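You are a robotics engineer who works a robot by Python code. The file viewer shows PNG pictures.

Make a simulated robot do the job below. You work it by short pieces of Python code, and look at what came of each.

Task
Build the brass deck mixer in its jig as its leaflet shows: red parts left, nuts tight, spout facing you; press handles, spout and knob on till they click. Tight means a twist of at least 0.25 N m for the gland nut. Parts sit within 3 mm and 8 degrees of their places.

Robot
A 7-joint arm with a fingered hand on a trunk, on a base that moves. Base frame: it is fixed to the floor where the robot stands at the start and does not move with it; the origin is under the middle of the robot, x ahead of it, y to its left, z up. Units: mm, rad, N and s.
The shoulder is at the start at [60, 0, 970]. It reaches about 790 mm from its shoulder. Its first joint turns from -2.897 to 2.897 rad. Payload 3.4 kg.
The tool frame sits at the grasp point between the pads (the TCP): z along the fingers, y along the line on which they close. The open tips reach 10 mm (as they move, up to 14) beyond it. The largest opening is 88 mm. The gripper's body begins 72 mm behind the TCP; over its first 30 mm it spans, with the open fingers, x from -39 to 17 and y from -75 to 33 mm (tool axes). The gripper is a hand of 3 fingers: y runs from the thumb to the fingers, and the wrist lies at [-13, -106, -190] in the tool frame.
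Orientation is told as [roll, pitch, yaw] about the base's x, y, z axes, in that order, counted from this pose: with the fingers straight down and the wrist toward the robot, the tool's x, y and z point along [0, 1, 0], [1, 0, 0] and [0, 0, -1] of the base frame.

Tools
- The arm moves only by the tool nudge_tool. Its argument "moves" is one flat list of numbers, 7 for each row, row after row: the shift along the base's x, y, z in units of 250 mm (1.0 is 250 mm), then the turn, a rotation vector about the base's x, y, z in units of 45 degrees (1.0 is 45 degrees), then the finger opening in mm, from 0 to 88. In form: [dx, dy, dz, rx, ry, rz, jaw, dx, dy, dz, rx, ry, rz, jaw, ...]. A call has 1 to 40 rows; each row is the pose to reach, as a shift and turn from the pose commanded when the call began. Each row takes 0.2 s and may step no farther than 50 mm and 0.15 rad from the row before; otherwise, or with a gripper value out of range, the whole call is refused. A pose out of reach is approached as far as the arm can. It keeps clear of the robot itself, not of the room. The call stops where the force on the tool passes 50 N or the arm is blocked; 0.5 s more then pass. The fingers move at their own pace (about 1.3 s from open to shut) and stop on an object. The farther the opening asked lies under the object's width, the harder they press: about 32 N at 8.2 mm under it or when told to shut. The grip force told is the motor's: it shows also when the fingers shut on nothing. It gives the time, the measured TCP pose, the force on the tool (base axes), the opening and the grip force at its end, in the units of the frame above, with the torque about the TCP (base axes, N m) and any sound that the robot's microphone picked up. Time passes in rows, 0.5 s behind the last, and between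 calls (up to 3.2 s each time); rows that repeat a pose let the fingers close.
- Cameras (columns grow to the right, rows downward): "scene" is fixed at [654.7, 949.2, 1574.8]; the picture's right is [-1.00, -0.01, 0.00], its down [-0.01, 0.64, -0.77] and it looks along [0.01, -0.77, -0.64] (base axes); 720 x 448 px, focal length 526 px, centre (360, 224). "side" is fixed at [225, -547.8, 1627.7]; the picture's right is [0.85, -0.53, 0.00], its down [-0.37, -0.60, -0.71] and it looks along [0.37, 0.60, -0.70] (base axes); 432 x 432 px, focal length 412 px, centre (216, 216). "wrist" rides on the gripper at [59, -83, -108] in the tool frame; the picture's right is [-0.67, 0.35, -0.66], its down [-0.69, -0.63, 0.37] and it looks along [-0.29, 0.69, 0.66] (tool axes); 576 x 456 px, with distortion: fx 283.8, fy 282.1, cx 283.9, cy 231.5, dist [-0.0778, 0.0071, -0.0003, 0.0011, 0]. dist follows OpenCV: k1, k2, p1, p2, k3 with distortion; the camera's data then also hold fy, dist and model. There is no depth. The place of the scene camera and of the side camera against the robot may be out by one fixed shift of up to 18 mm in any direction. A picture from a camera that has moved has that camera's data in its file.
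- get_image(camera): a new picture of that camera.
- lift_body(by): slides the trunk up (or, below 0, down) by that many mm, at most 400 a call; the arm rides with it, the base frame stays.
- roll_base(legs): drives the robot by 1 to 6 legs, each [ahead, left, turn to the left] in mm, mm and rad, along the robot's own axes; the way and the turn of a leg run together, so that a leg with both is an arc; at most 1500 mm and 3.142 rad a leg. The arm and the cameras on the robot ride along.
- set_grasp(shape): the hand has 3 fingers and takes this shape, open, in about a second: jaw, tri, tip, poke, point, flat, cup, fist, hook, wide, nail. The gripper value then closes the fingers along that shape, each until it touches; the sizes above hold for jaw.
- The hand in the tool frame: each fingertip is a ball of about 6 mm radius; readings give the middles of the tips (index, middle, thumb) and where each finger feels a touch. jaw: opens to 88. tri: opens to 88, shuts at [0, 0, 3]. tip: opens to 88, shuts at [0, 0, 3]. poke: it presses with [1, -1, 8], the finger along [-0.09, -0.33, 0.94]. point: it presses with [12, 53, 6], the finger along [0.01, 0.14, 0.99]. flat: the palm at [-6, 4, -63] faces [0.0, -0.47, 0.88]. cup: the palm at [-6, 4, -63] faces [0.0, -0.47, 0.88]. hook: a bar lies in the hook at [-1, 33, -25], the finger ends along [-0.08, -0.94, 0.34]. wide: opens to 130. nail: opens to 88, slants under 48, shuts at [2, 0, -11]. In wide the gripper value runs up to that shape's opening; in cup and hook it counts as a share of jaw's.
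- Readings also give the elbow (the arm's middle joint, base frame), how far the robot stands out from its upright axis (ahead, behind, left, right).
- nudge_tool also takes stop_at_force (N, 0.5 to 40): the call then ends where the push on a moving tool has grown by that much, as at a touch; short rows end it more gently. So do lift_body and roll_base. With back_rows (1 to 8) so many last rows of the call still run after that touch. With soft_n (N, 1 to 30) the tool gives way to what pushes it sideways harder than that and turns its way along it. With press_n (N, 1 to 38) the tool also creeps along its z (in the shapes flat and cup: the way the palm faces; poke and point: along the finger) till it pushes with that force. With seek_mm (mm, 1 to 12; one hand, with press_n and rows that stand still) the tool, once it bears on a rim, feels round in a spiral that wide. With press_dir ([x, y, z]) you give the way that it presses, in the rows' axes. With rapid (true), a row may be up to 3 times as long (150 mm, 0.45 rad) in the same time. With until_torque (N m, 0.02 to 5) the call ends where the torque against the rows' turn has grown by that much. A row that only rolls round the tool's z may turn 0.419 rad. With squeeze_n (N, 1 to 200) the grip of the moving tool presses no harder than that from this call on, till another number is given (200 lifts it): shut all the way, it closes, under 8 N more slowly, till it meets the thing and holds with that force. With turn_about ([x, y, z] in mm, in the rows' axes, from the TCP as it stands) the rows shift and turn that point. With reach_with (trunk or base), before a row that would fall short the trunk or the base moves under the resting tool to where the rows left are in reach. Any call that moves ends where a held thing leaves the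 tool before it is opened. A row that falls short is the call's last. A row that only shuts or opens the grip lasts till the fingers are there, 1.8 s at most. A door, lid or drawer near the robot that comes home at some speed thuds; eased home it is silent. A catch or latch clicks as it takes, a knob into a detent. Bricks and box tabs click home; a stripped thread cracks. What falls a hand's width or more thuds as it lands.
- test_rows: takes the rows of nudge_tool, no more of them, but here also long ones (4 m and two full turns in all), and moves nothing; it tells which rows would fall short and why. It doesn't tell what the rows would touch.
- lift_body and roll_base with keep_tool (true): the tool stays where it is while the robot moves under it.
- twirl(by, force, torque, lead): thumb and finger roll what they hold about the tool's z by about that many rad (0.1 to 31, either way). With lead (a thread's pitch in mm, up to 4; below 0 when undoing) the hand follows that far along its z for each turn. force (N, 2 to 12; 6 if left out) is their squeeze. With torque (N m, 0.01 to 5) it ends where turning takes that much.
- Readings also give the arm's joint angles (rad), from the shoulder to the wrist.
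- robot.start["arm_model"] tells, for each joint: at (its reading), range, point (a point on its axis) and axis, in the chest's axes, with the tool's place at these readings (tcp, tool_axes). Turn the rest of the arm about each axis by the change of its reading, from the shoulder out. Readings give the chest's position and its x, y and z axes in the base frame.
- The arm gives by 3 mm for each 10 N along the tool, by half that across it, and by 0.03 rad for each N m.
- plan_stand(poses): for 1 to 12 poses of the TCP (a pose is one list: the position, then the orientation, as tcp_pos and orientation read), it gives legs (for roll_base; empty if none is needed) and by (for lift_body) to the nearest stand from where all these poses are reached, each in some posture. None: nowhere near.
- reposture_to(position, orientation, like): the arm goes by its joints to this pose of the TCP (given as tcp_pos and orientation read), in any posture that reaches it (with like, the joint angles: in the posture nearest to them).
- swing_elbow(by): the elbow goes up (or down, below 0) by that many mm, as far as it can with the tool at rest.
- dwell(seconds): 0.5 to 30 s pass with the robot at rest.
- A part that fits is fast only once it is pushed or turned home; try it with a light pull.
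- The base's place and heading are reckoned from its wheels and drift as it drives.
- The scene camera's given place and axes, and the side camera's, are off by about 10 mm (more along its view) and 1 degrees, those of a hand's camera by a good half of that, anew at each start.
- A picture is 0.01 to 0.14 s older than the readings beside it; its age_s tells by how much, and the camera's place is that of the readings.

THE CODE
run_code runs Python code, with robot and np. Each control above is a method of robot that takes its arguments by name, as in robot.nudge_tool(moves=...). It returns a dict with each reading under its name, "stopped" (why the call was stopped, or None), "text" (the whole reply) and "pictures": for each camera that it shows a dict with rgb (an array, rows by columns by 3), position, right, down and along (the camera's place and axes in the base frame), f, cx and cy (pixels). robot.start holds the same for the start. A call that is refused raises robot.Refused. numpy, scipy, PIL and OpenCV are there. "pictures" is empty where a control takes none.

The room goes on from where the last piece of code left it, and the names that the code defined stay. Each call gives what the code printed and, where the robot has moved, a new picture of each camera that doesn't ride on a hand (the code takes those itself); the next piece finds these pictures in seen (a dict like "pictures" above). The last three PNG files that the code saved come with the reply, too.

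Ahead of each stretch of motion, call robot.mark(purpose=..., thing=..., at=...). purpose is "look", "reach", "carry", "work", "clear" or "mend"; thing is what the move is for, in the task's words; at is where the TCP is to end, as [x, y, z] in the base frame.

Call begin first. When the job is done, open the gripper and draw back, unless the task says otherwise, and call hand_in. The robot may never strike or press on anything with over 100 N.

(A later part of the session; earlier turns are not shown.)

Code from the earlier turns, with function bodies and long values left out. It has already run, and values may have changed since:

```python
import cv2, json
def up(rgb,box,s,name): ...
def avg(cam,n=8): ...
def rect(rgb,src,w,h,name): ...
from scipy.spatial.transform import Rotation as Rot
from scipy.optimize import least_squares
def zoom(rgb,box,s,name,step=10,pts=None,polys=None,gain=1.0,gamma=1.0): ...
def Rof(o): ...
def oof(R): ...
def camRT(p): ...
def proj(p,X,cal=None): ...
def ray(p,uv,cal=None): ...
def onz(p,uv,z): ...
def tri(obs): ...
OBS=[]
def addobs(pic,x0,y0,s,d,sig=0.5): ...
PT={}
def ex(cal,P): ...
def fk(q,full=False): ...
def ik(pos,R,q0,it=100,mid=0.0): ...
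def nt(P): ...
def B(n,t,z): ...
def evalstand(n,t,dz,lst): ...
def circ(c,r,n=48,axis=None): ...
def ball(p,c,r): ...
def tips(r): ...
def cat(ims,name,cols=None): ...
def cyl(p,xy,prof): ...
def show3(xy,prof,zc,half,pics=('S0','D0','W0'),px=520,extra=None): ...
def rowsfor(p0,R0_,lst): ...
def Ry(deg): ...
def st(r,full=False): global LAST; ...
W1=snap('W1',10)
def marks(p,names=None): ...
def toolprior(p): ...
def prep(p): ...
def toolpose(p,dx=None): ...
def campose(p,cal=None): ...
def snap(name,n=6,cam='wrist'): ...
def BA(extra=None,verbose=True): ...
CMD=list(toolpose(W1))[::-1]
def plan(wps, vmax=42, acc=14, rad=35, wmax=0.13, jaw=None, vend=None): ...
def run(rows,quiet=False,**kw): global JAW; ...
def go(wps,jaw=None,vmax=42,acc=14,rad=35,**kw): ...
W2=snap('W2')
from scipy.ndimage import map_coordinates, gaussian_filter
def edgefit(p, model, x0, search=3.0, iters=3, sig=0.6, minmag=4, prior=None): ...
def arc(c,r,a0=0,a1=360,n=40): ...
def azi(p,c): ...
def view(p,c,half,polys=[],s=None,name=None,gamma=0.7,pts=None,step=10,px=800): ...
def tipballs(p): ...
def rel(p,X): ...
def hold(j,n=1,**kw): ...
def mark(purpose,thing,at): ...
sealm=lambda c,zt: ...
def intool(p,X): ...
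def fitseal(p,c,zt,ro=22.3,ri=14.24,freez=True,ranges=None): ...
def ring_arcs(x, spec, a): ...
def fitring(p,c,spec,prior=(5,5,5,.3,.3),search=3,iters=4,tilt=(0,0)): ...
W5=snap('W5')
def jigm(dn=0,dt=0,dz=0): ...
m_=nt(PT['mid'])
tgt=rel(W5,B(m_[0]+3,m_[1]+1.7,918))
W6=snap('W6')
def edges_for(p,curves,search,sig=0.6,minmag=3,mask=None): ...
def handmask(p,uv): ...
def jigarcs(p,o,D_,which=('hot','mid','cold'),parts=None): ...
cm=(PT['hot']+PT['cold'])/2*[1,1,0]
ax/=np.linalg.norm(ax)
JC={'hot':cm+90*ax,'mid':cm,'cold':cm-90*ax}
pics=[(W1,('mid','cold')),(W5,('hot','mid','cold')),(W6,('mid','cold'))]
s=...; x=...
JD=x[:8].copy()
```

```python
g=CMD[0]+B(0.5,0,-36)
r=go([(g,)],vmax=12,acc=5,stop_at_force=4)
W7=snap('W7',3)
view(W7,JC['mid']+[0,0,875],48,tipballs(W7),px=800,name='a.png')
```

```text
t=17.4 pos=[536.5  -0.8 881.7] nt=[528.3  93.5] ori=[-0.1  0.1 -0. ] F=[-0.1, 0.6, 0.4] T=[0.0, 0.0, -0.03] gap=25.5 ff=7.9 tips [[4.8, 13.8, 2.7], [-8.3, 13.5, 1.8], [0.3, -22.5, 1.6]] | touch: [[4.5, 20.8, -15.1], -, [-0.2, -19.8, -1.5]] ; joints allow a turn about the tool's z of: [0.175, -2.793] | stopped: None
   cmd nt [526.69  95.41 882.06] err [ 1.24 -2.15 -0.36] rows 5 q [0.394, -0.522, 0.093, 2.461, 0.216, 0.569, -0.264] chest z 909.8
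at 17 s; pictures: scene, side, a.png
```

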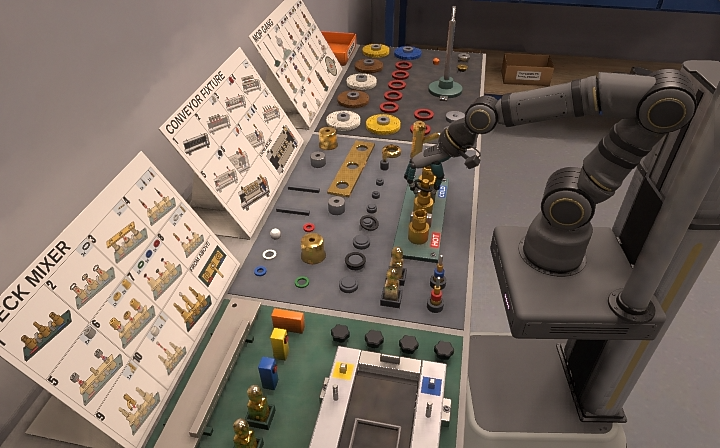

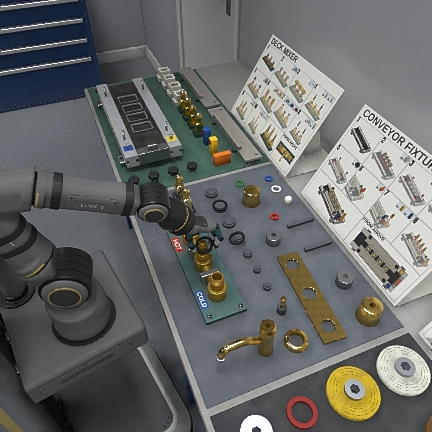

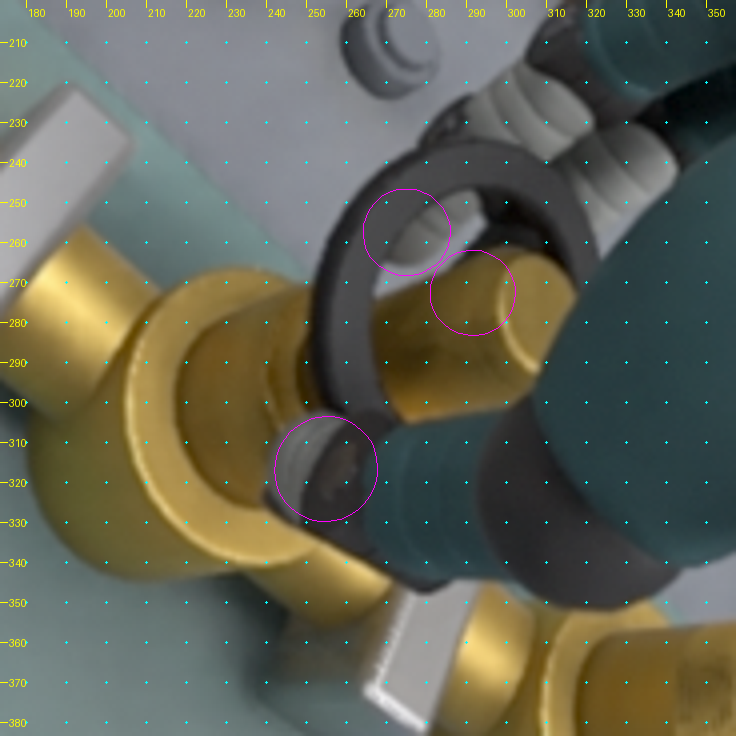

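```python
def jigfit(p,which=('hot','mid','cold'),zprior=3.0,show=False,mask=None,arcs=None):
    o=np.zeros(3); f=arcs or (lambda o:jigarcs(p,o,JD,which))
    for se in (4,3,2,1.5):
        E=edges_for(p,f(o),se,mask=mask)
        s=least_squares(lambda o:np.concatenate([((proj(p,C)-e[1])*e[2]).sum(1)[e[0]] for C,e in zip(f(o),E)]+[o*0.3/np.array([3,3,zprior])]),o,loss='cauchy',f_scale=0.4); o=s.x
    R,t=toolpose(p)
    print('jig offset nt',nt(o),'res %.2f n %d'%(np.median(np.abs(s.fun)),len(s.fun)),'tool rel. jig nt',nt(t-o),'cmd',nt(p['cmd'][0]))
    p['o']=o; return o
o=jigfit(W7,('mid','cold'))
r=run([(CMD[0].copy(),CMD[1],j) for j in (30,35,40,45,50,50)])
W8=snap('W8',4)
S=snap('S3',3,'scene');D=snap('D3',3,'side');c=JC['mid']+[0,0,868]
cat([view(W8,c,48,[],px=600),view(S,c,48,[],px=600),view(D,c,48,[],px=600)],'a.png')
```

```text
jig offset nt [ 0.53 -0.81 -0.54] res 0.12 n 152 tool rel. jig nt [527.24  95.73 882.21] cmd [526.69  95.41 882.06]
t=20.7 pos=[537.    0.4 880.9] nt=[528.6  94.8] ori=[-0.1  0.1 -0. ] F=[-0.6, -0.1, -0.3] T=[-0.01, -0.02, 0.03] gap=48.3 ff=0.0 tips [[5.2, 29.6, 2.5], [-9.9, 30.8, 2.4], [-0.2, -31.3, 2.3]] | mean force: [0.1, 0.0, -0.1] ; joints allow a turn about the tool's z of: [0.175, -2.793] | stopped: None
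   cmd nt [526.69  95.41 882.06] err [ 1.74 -0.95 -1.16] rows 6 q [0.394, -0.52, 0.094, 2.463, 0.216, 0.565, -0.262] chest z 909.8
at 21 s; pictures: scene, side, a.png
```

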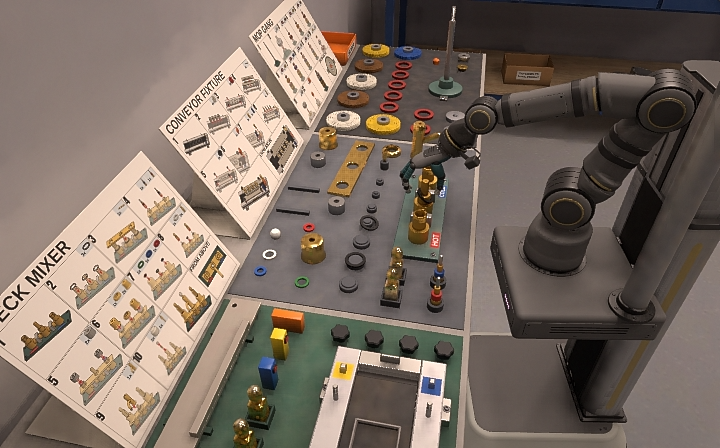

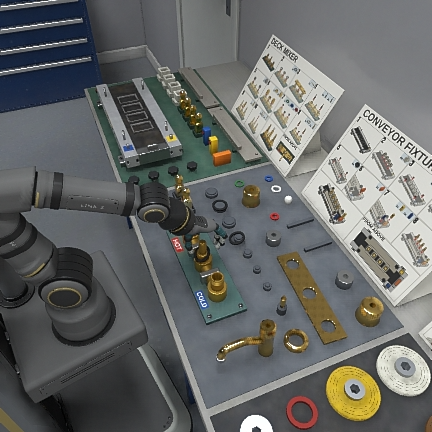

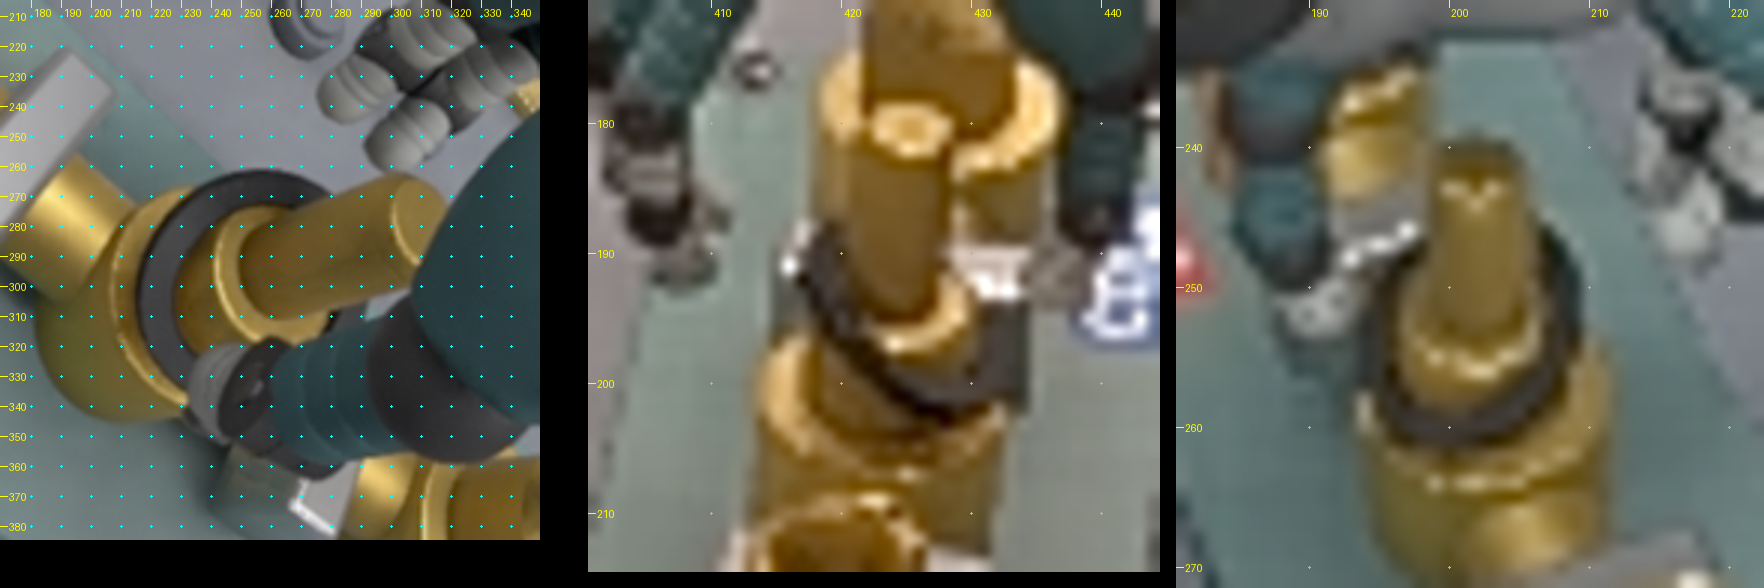

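```python
o=jigfit(W8,('cold',))
sp=[(22,0,-100,-45),(15.5,0,-100,10),(22,0,-30,15),(22,-4,-40,15)]
best=None
for th in (0.35,0.5):
  for z in (864,868):
    xx,mm=fitring(W8,JC['mid']+B(-2,0,z),sp,search=4,iters=5,tilt=(-0.15,-th))
full=ring_arcs(xx,[(22,0,0,360),(15.5,0,0,360),(22,-4,0,360)],0)
cat([view(W8,c,38,full,px=600,step=0),view(S,c,38,full,px=600,step=0),view(D,c,38,full,px=600,step=0)],'a.png')
```

```text
jig offset nt [ 0.05 -0.12 -0.58] res 0.12 n 101 tool rel. jig nt [527.69  95.83 881.13] cmd [526.69  95.41 882.06]
fit nt [518.21  93.14 868.52] normal(nt) [-28.81  12.38] in tool [-2.57 -9.51 12.04] res 0.13 n 162
fit nt [518.15  93.18 868.64] normal(nt) [-28.75  12.46] in tool [-2.53 -9.57 11.92] res 0.13 n 162
fit nt [518.16  93.18 868.62] normal(nt) [-28.9   12.39] in tool [-2.54 -9.57 11.95] res 0.13 n 162
fit nt [518.19  93.16 868.56] normal(nt) [-28.92  12.34] in tool [-2.56 -9.53 12.01] res 0.13 n 162
at 21 s; pictures: a.png
```

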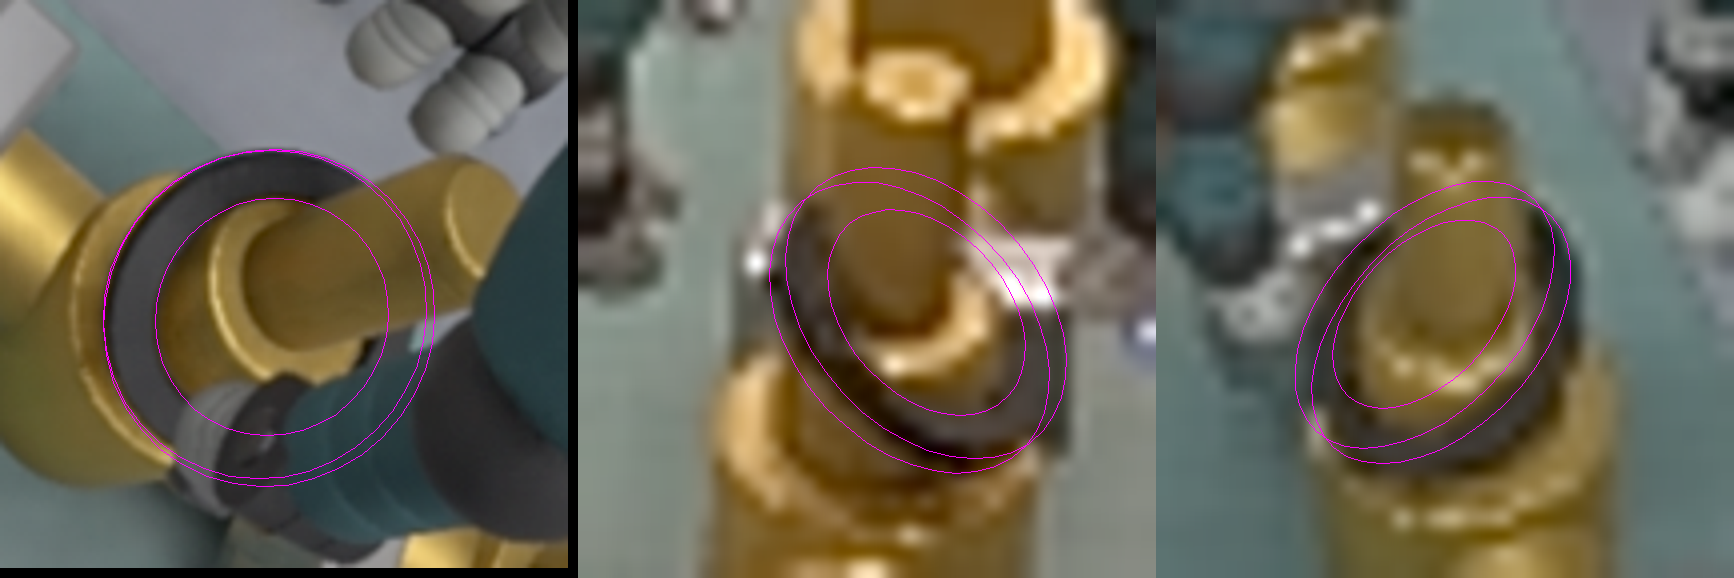

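```python
mark('mend','black seal on the centre post',B(522,95,877))
c0=CMD[0].copy()
rows=[(c0+B(0,0,5),CMD[1],50),(c0+B(-2,0,9),CMD[1],50),(c0+B(-5,0,10),CMD[1],38),(c0+B(-5.3,0,10),CMD[1],27),(c0+B(-5.3,0,9),CMD[1],27)]
rows+=[(c0+B(-5.3,0,z),CMD[1],27) for z in (6,3,0,-2,-3.5)]
r=run(rows,stop_at_force=3)
W9=snap('W9',4)
S=snap('S3',3,'scene');D=snap('D3',3,'side');c=JC['mid']+[0,0,868]
o=jigfit(W9,('cold',))
cat([view(W9,c,40,[],px=600,step=0),view(S,c,40,[],px=600,step=0),view(D,c,40,[],px=600,step=0)],'a.png')
```

```text
t=24.3 pos=[531.7   0.8 881.8] nt=[523.3  94.2] ori=[-0.1  0.  -0. ] F=[2.4, 1.4, 2.2] T=[-0.03, -0.04, -0.03] gap=28.9 ff=0.0 tips [[5.2, 19.9, 3.5], [-9.2, 20.3, 4.4], [0.9, -19.8, 1.5]] | touch: [[3.3, 15.7, 5.1], [-7.8, 16.7, 5.0], -] ; joints allow a turn about the tool's z of: [0.175, -2.793] ; stopped in row 10: the force on the tool changed by as much as was asked; the commanded pose now lies on the row's line, as far along as the tool got | stopped: stopped in row 10: the force on the tool changed by as much as was asked; the commanded pose now lies on the row's line, as far along as the tool got
   cmd nt [523.28  94.24 881.8 ] err [0. 0. 0.] rows 10 q [0.391, -0.546, 0.087, 2.48, 0.215, 0.574, -0.264] chest z 909.8
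jig offset nt [-0.34 -0.51  0.38] res 0.12 n 93 tool rel. jig nt [522.38  95.48 881.27] cmd [523.28  94.24 881.8 ]
at 24 s; pictures: scene, side, a.png
```

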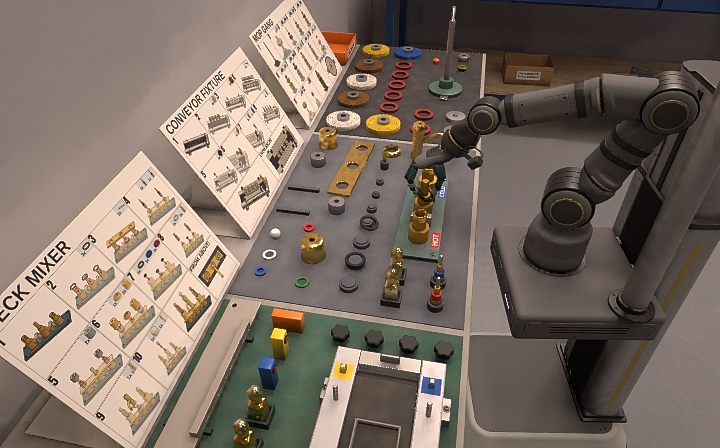

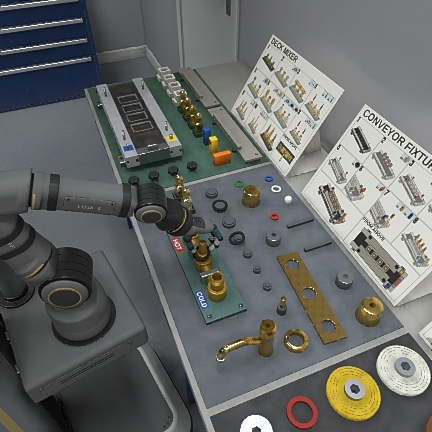

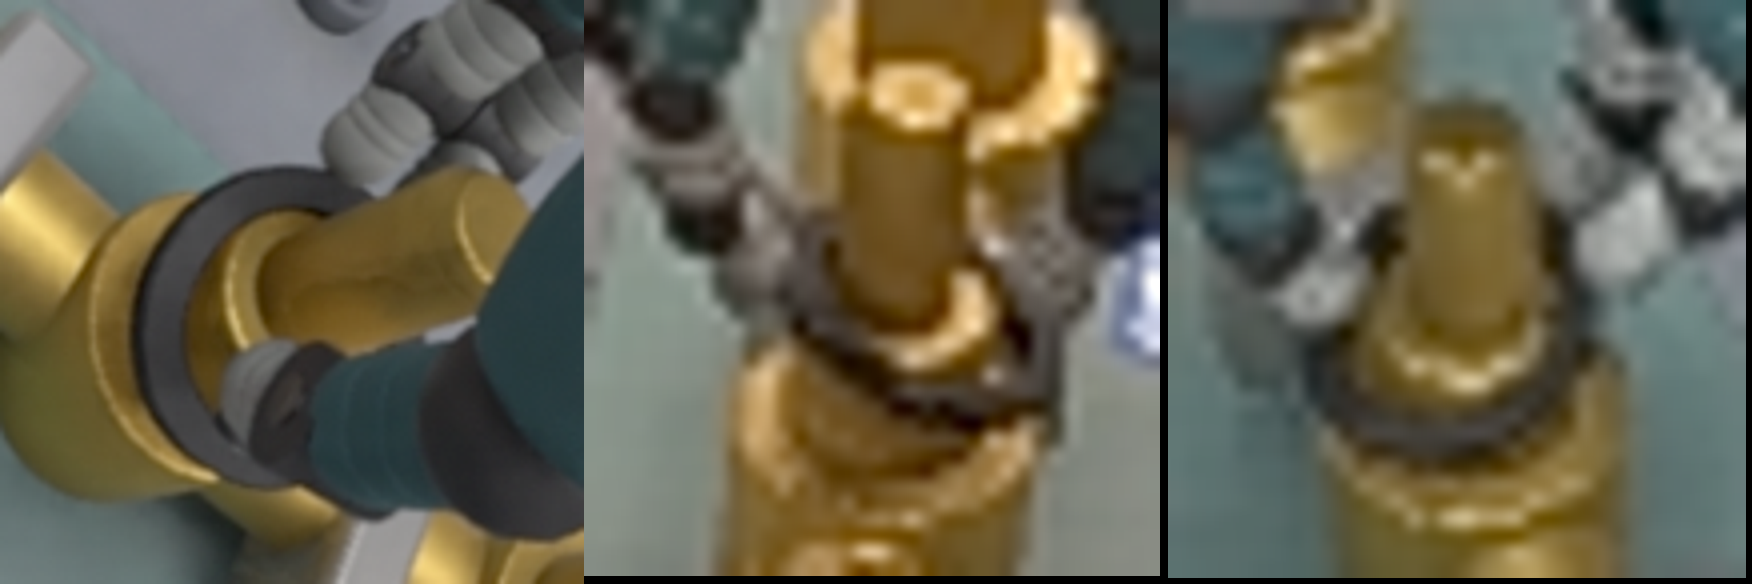

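```python
def fitring_multi(views,x0,prior=(5,5,5,.3,.3),searches=(3,2.5,2,1.5)):
    # views: (pic,spec,offset,weight)
    x=np.array(x0,float); az=[azi(v[0],x[:3]) for v in views]
    def cur(x,i): xx=x.copy(); xx[:3]+=views[i][2]; return ring_arcs(xx,views[i][1],az[i])
    for se in searches:
        E=[edges_for(v[0],cur(x,i),se if v[0]['cam']=='wrist' else max(1,se/2)) for i,v in enumerate(views)]
        s=least_squares(lambda y:np.concatenate([((proj(v[0],C)-e[1])*e[2]).sum(1)[e[0]]*v[3] for i,v in enumerate(views) for C,e in zip(cur(y,i),E[i])]+[(y-x0)/np.array(prior)*0.3]),x,loss='cauchy',f_scale=0.4); x=s.x
    nz=Rot.from_rotvec([x[3],x[4],0]).apply([0,0,1.])
    print('fit nt',nt(x[:3]),'normal(nt)',np.degrees(nt(nz)[:2]),'res %.2f n %d'%(np.median(np.abs(s.fun)),len(s.fun)))
    return x
x=fitring_multi([(W9,[(22,0,-135,-80),(16,0,-130,15),(22,0,-60,15),(22,-4,-60,20)],W9['o'],1)],np.array(list(JC['mid']+B(-4,0,869))+[-0.1,-0.3]))
full=lambda x,o=0:ring_arcs(np.concatenate([x[:3]+o,x[3:]]),[(22,0,0,360),(16,0,0,360),(22,-4,0,360)],0)
cat([view(W9,c,38,full(x,W9['o']),px=600,step=0),view(S,c,38,full(x),px=600,step=0),view(D,c,38,full(x),px=600,step=0)],'a.png')
print([nt(JC[k]) for k in JC])
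```

```text
fit nt [516.22  93.72 873.77] normal(nt) [-25.8   15.43] res 0.17 n 143
[array([523.6 , 183.17,   0.  ]), array([523.27,  93.17,   0.  ]), array([522.95,   3.17,   0.  ])]
at 24 s; pictures: a.png
```

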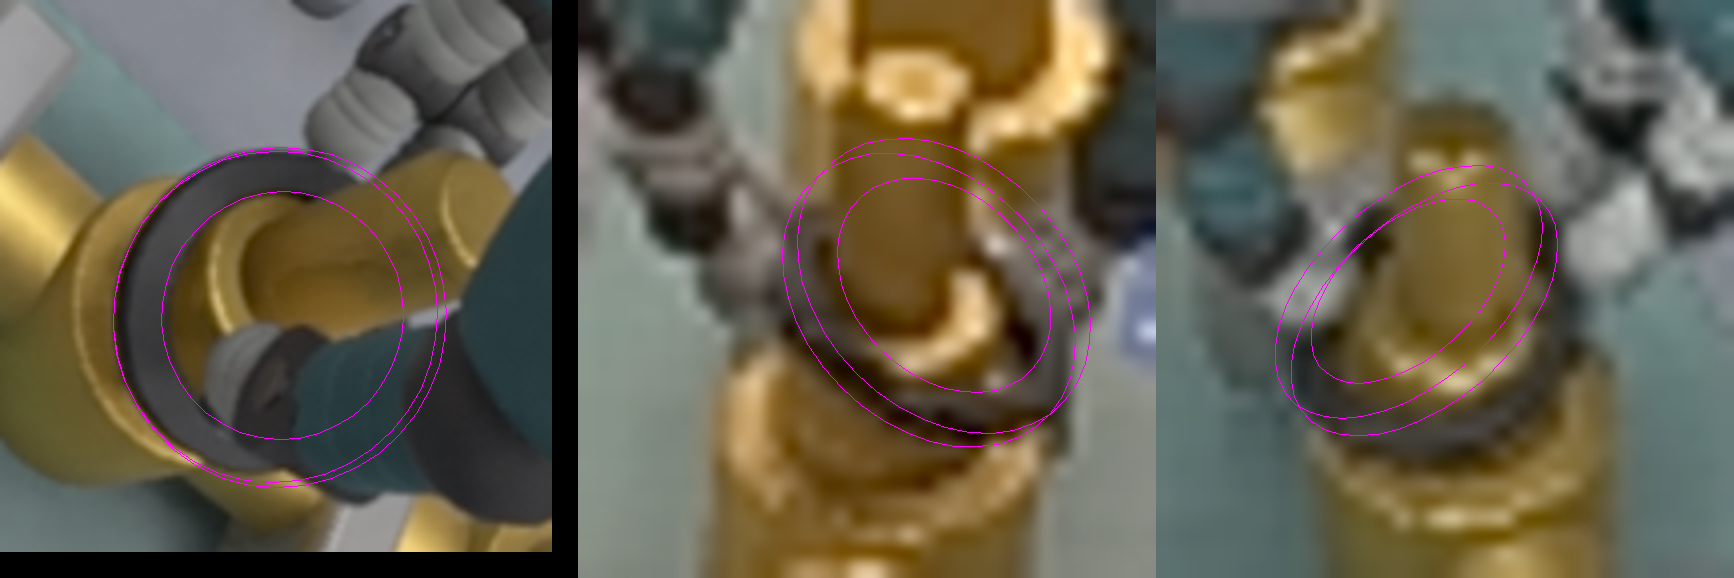

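```python
spS=[(22,-4,-75,60),(16,0,-60,60)]
Z3=np.zeros(3)
x=fitring_multi([(W9,[(22,0,-135,-80),(16,0,-130,15),(22,-4,-60,20)],W9['o'],0.7),(S,spS,Z3,1),(D,spS,Z3,1)],np.array(list(JC['mid']+B(-3.5,0,869))+[-0.05,-0.3]))
cat([view(W9,c,38,full(x,W9['o']),px=600,step=0),view(S,c,38,full(x),px=600,step=0),view(D,c,38,full(x),px=600,step=0)],'a.png')
# seal size from its resting views
for ro,ri in((22,15.5),(22.5,16),(23,16)):
    print(ro,ri)
    fitring(W5,PT['seal2']+[0,0,1],[(ro,0,100,260),(ri,0,110,250),(ri,0,-70,70),(ro,0,-70,70)],search=2)
    fitring(W2,PT['seal1']+[0,0,1],[(ro,0,100,230),(ri,0,110,250),(ri,0,-70,70),(ro,0,-70,20)],search=2)
```

```text
fit nt [519.38  92.07 868.74] normal(nt) [-22.49  -0.78] res 0.22 n 231
22 15.5
fit nt [647.68 278.72 813.37] normal(nt) [ 2.5  -1.24] in tool [ 95.11 121.75  83.17] res 0.35 n 126
fit nt [645.2  342.23 816.58] normal(nt) [2.3  1.28] in tool [-1.81  1.86 51.1 ] res 0.14 n 135
22.5 16
fit nt [650.23 278.41 812.1 ] normal(nt) [0.38 0.52] in tool [ 94.8  124.3   84.43] res 0.22 n 119
fit nt [644.05 341.94 817.46] normal(nt) [ 1.78 -2.31] in tool [-2.11  0.71 50.23] res 0.13 n 141
23 16
fit nt [656.11 279.45 806.56] normal(nt) [-0.24  0.11] in tool [ 95.86 130.19  89.97] res 0.16 n 130
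fit nt [644.45 341.53 816.88] normal(nt) [ 2.97 -3.48] in tool [-2.52  1.12 50.81] res 0.23 n 136
at 24 s; pictures: a.png
```

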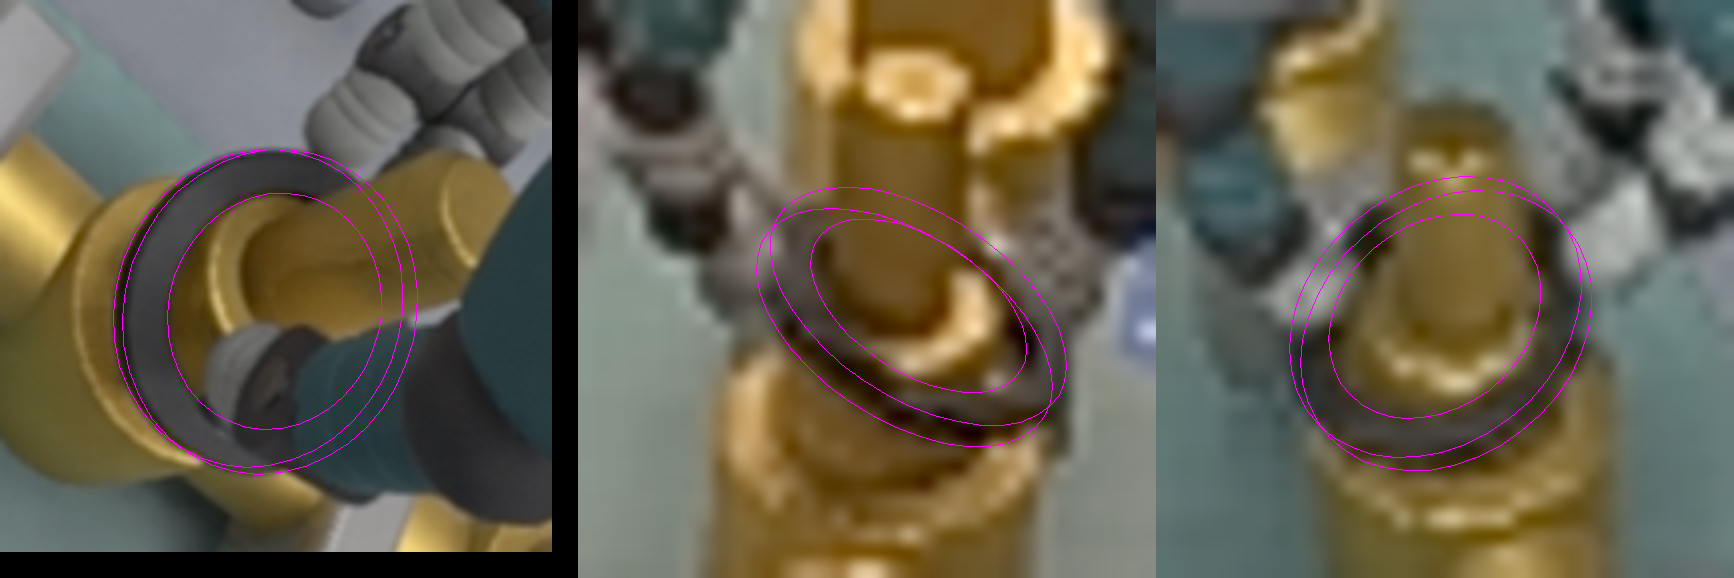

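```python
def relj(p,X): return p['cmd'][0]+(np.asarray(X,float)-(toolpose(p)[1]-p['o']))
g=relj(W9,B(521.5,93.5,856))
c0=CMD[0].copy()
rows=[(c0+B(0,0,1),CMD[1],38),(c0+B(-0.5,-1,1),CMD[1],48)]+[(g+[0,0,z],CMD[1],48) for z in (22,14,7,2,0)]
r=run(rows,stop_at_force=4)
W10=snap('W10',4)
S=snap('S3',3,'scene');D=snap('D3',3,'side');c=JC['mid']+[0,0,865]
o=jigfit(W10,('cold',))
tb=[b-o for b in tipballs(W10)]
cat([view(W10,c,45,[],px=600,step=0),view(S,c,45,tb,px=600,step=0),view(D,c,45,[],px=600,step=0)],'a.png')
```

```text
t=26.5 pos=[530.5   1.  854.6] nt=[522.1  94.2] ori=[-0.1  0.  -0. ] F=[0.0, -1.1, 0.3] T=[0.02, 0.02, 0.0] gap=49.3 ff=0.0 tips [[4.7, 30.1, 3.8], [-9.8, 30.4, 4.3], [1.2, -31.1, 2.9]] | joints allow a turn about the tool's z of: [0.175, -2.793] | stopped: None
   cmd nt [522.4   92.26 856.53] err [ 0.02  1.99 -1.93] rows 7 q [0.37, -0.51, 0.07, 2.546, 0.23, 0.469, -0.288] chest z 909.8
jig offset nt [-0.1  -0.03  0.21] res 0.12 n 100 tool rel. jig nt [521.4   94.34 854.61] cmd [522.4   92.26 856.53]
at 26 s; pictures: scene, side, a.png
```

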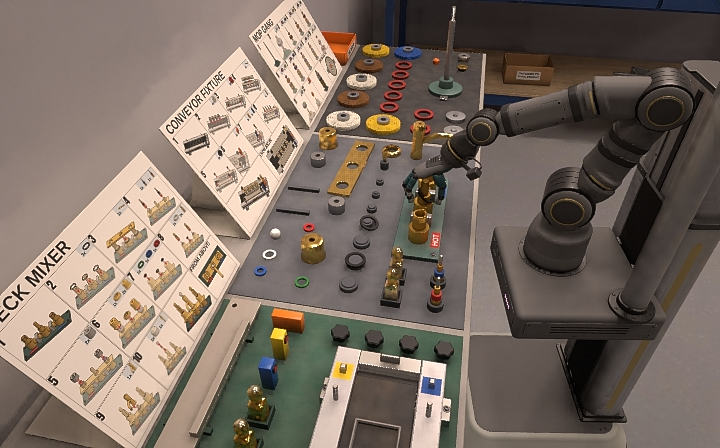

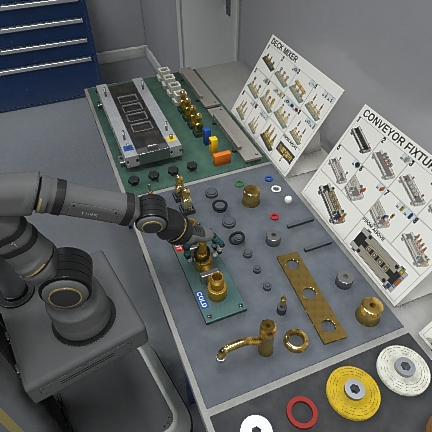

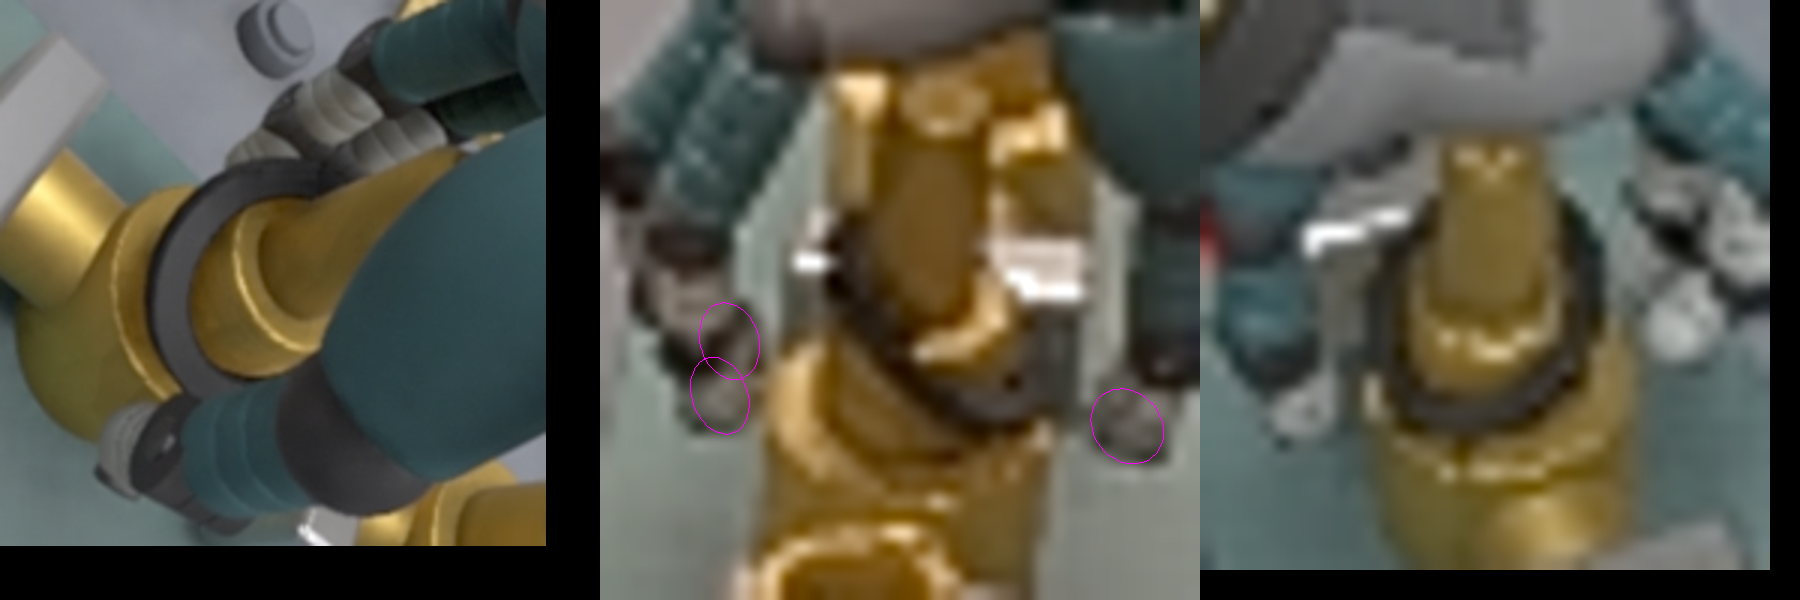

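```python
c0=CMD[0].copy()
rows=[(c0+B(a,0,z),CMD[1],48) for a,z in [(3,0.3),(5.5,0.8),(7,2.3),(7.8,4.5),(8.2,7),(8.2,9.5)]]
r=run(rows,stop_at_force=4)
W11=snap('W11',4)
S=snap('S3',3,'scene');D=snap('D3',3,'side');c=JC['mid']+[0,0,865]
o=jigfit(W11,('cold',))
tb=[b-o for b in tipballs(W11)]
cat([view(W11,c,45,[],px=600,step=0),view(S,c,45,tb,px=600,step=0),view(D,c,45,[],px=600,step=0)],'a.png')
```

```text
t=28.4 pos=[537.8  -2.4 863.8] nt=[529.9  92.2] ori=[-0.2 -0.1 -0.1] F=[-3.7, -0.5, -1.3] T=[0.04, 0.0, 0.01] gap=49.4 ff=0.1 tips [[4.7, 30.1, 3.8], [-9.8, 30.4, 4.3], [-0.4, -32.3, 2.6]] | touch: [-, -, [-0.7, -28.6, 1.8]] ; joints allow a turn about the tool's z of: [0.175, -2.793] | stopped: None
   cmd nt [530.6   92.26 866.03] err [-0.76  0.03 -2.23] rows 6 q [0.377, -0.483, 0.075, 2.496, 0.222, 0.494, -0.279] chest z 908.8
jig offset nt [-0.56 -0.69 -0.01] res 0.12 n 103 tool rel. jig nt [529.85  93.07 864.36] cmd [530.6   92.26 866.03]
at 29 s; pictures: scene, side, a.png
```

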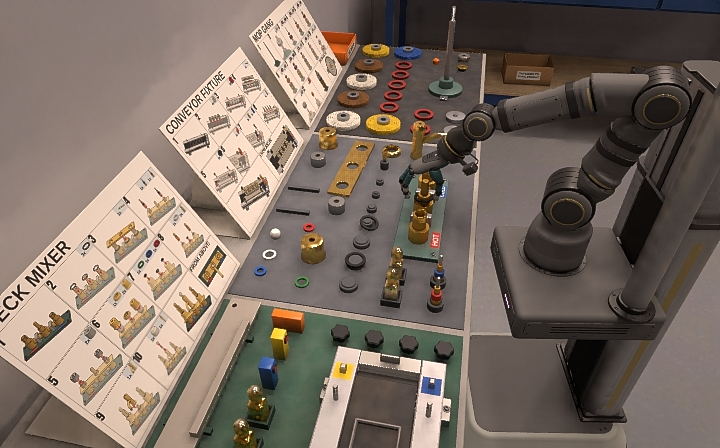

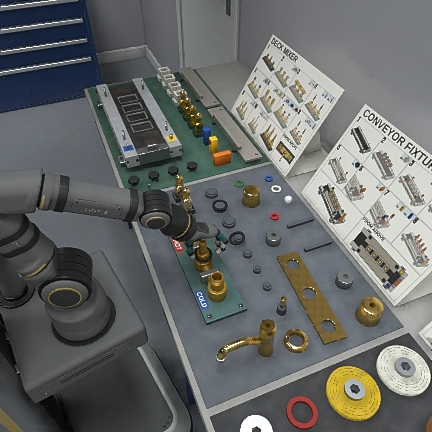

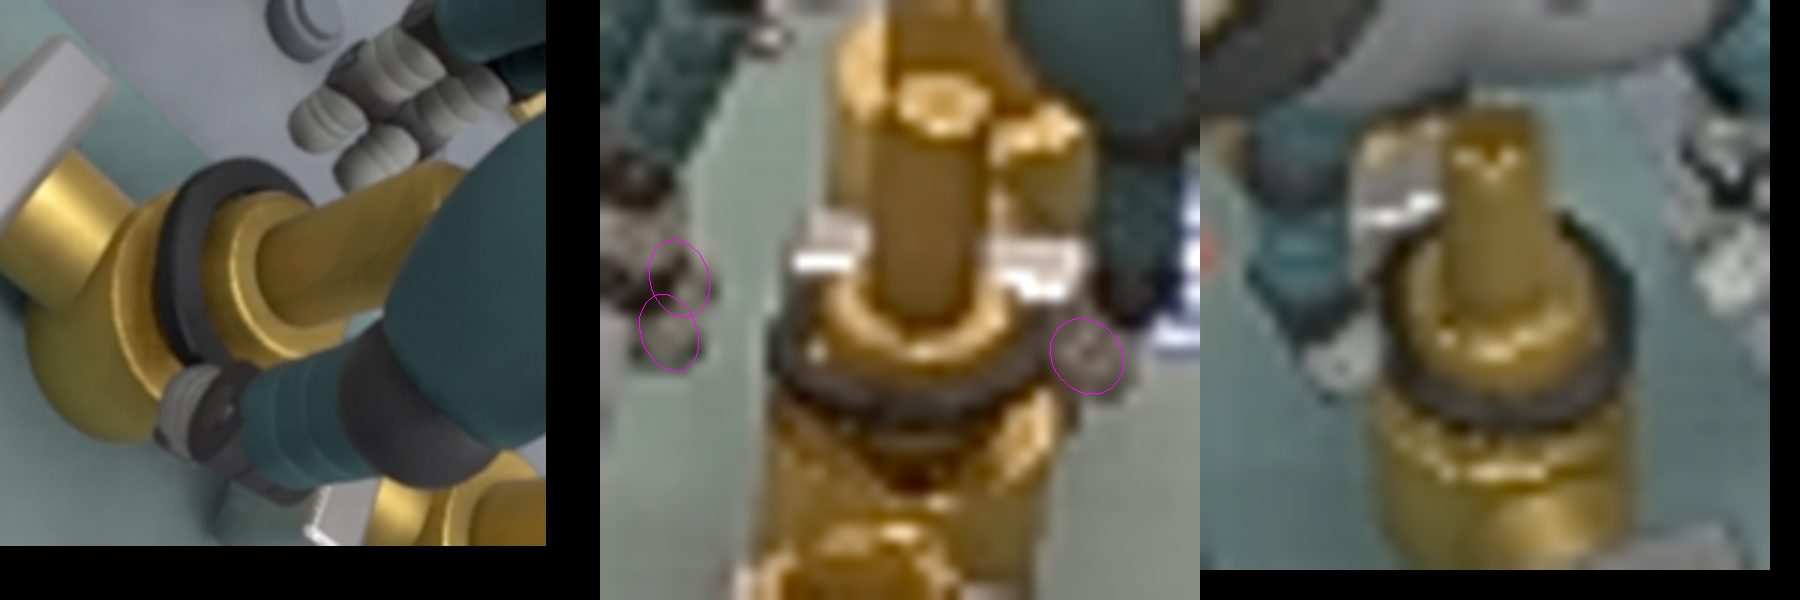

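```python
mark('clear','black seal',CMD[0])
c0=CMD[0].copy()
r=run([(c0+B(-2,0,0),CMD[1],60),(c0+B(-3,0,0),CMD[1],60),(c0+B(-3,0,0),CMD[1],60)])
W11=snap('W11',4)
S=snap('S3',3,'scene');D=snap('D3',3,'side');c=JC['mid']+[0,0,860]
o=jigfit(W11,('cold',))
cat([view(W11,c,45,sealm(JC['mid']+o,852.6+o[2]),px=600,step=0),view(S,c,45,[],px=600,step=0),view(D,c,45,[],px=600,step=0)],'a.png')
```

```text
t=29.4 pos=[534.6  -2.9 863.9] nt=[526.8  91.1] ori=[-0.2 -0.1 -0.1] F=[0.1, -0.2, 0.0] T=[0.01, 0.0, 0.01] gap=62.3 ff=0.1 tips [[6.0, 36.1, 4.6], [-9.0, 36.2, 3.7], [0.2, -36.0, 3.0]] | joints allow a turn about the tool's z of: [0.175, -2.793] | stopped: None
   cmd nt [527.6   92.26 866.03] err [-1.   -0.99 -2.13] rows 3 q [0.375, -0.499, 0.072, 2.508, 0.222, 0.499, -0.281] chest z 908.8
jig offset nt [-0.68 -1.05 -0.35] res 0.12 n 101 tool rel. jig nt [526.89  93.34 863.94] cmd [527.6   92.26 866.03]
at 29 s; pictures: scene, side, a.png
```

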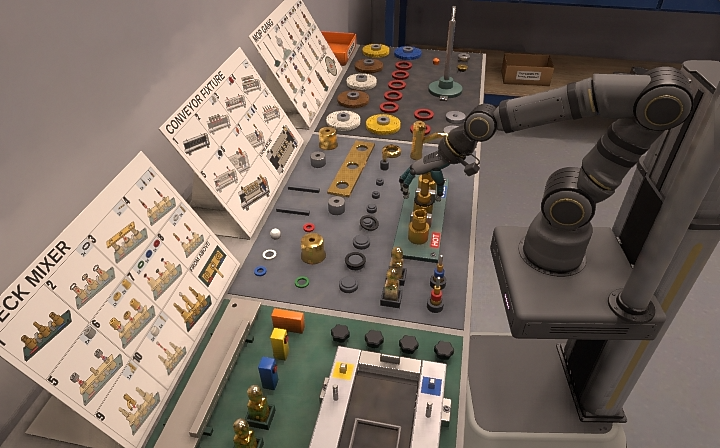

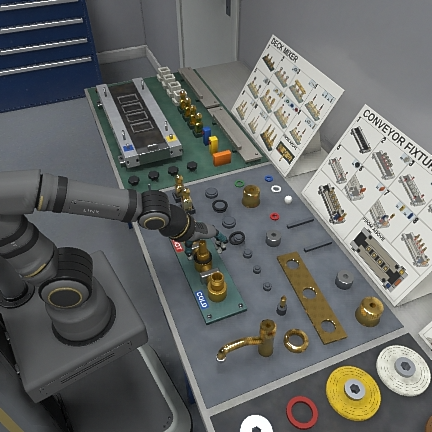

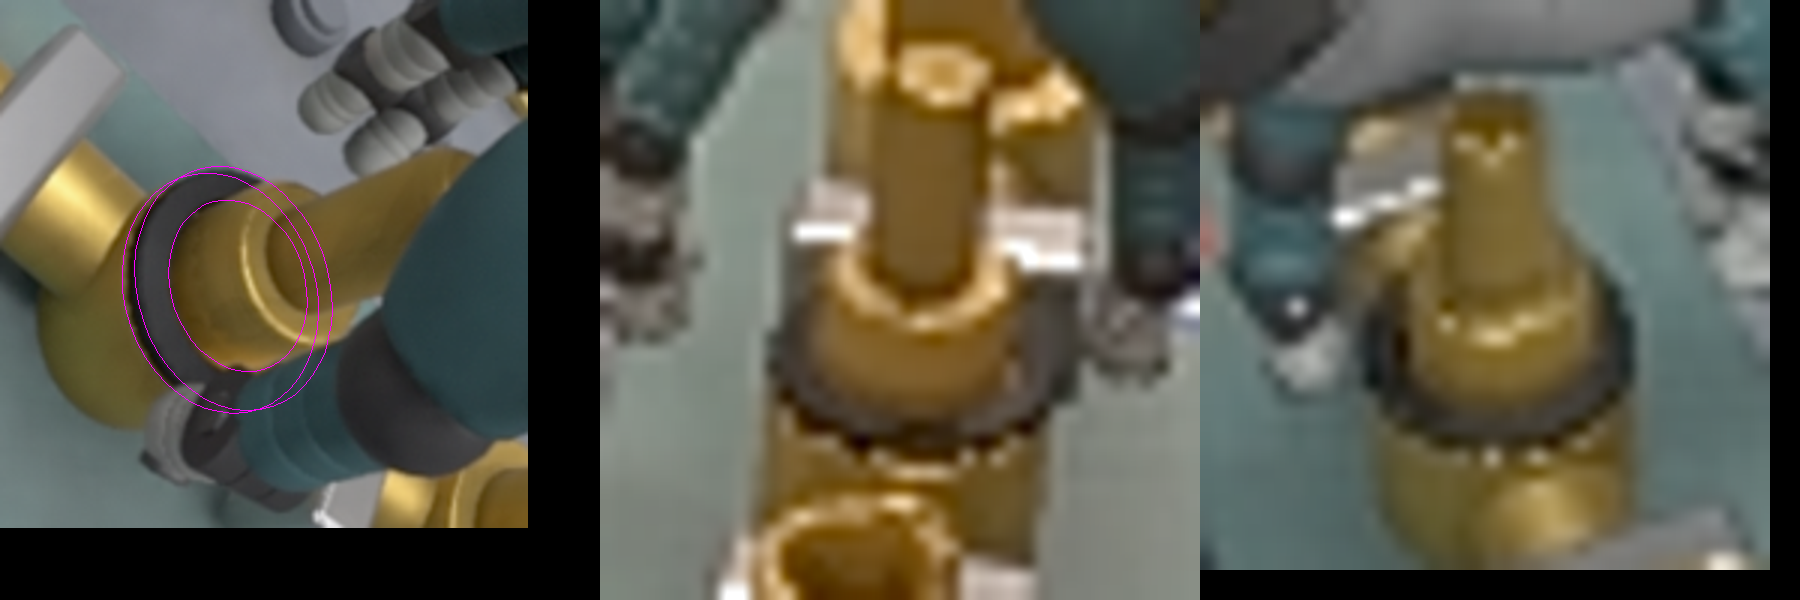

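```python
s2=nt(PT['seal2']); tgt=B(s2[0]+0.5,s2[1]+1.5,845)
mark('reach','black seal',[tgt[0],tgt[1],818])
r=go([(CMD[0]+B(0,8,58),None,30),(B(600,215,925),None,60),(tgt+[0,0,35],None,25),(tgt,)],jaw=60,vmax=40,acc=12)
W12=snap('W12')
spR=[(22,0,100,235),(15.5,0,110,240),(15.5,0,-70,20),(22,0,-80,20)]
x,m=fitring(W12,PT['seal2']*[1,1,0]+[0,0,816.3],spR,prior=(5,5,5,.003,.003))
xb,mb=fitring(W12,PT['seal2']*[1,1,0]+[0,0,816.3],spR,prior=(5,5,.01,.003,.003))
print('est',nt(toolpose(W12)[1]))
view(W12,x[:3],40,m,px=700,gamma=0.5,name='a.png')
```

```text
t=32.2 pos=[683.9 162.3 843.4] nt=[644.7 280. ] ori=[-0.1  0.  -0.2] F=[-0.4, 0.1, -0.6] T=[-0.04, 0.01, 0.04] gap=62.6 ff=0.0 tips [[6.0, 36.1, 4.6], [-9.0, 36.2, 3.7], [0.2, -36.0, 3.0]] | joints allow a turn about the tool's z of: [1.92, -2.793] | stopped: None
   cmd nt [644.51 279.35 845.  ] err [ 0.33  0.58 -1.6 ] rows 11 q [0.464, 0.22, 0.836, 1.95, -0.855, 0.614, 1.105] chest z 909.8
fit nt [647.93 274.87 811.02] normal(nt) [5.47 0.87] in tool [-5.71  3.07 31.99] res 0.24 n 113
fit nt [644.47 276.87 816.3 ] normal(nt) [ 0.98 -5.54] in tool [-3.73 -0.39 26.71] res 0.46 n 128
est [644.87 280.64 843.  ]
at 32 s; pictures: scene, side, a.png
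```

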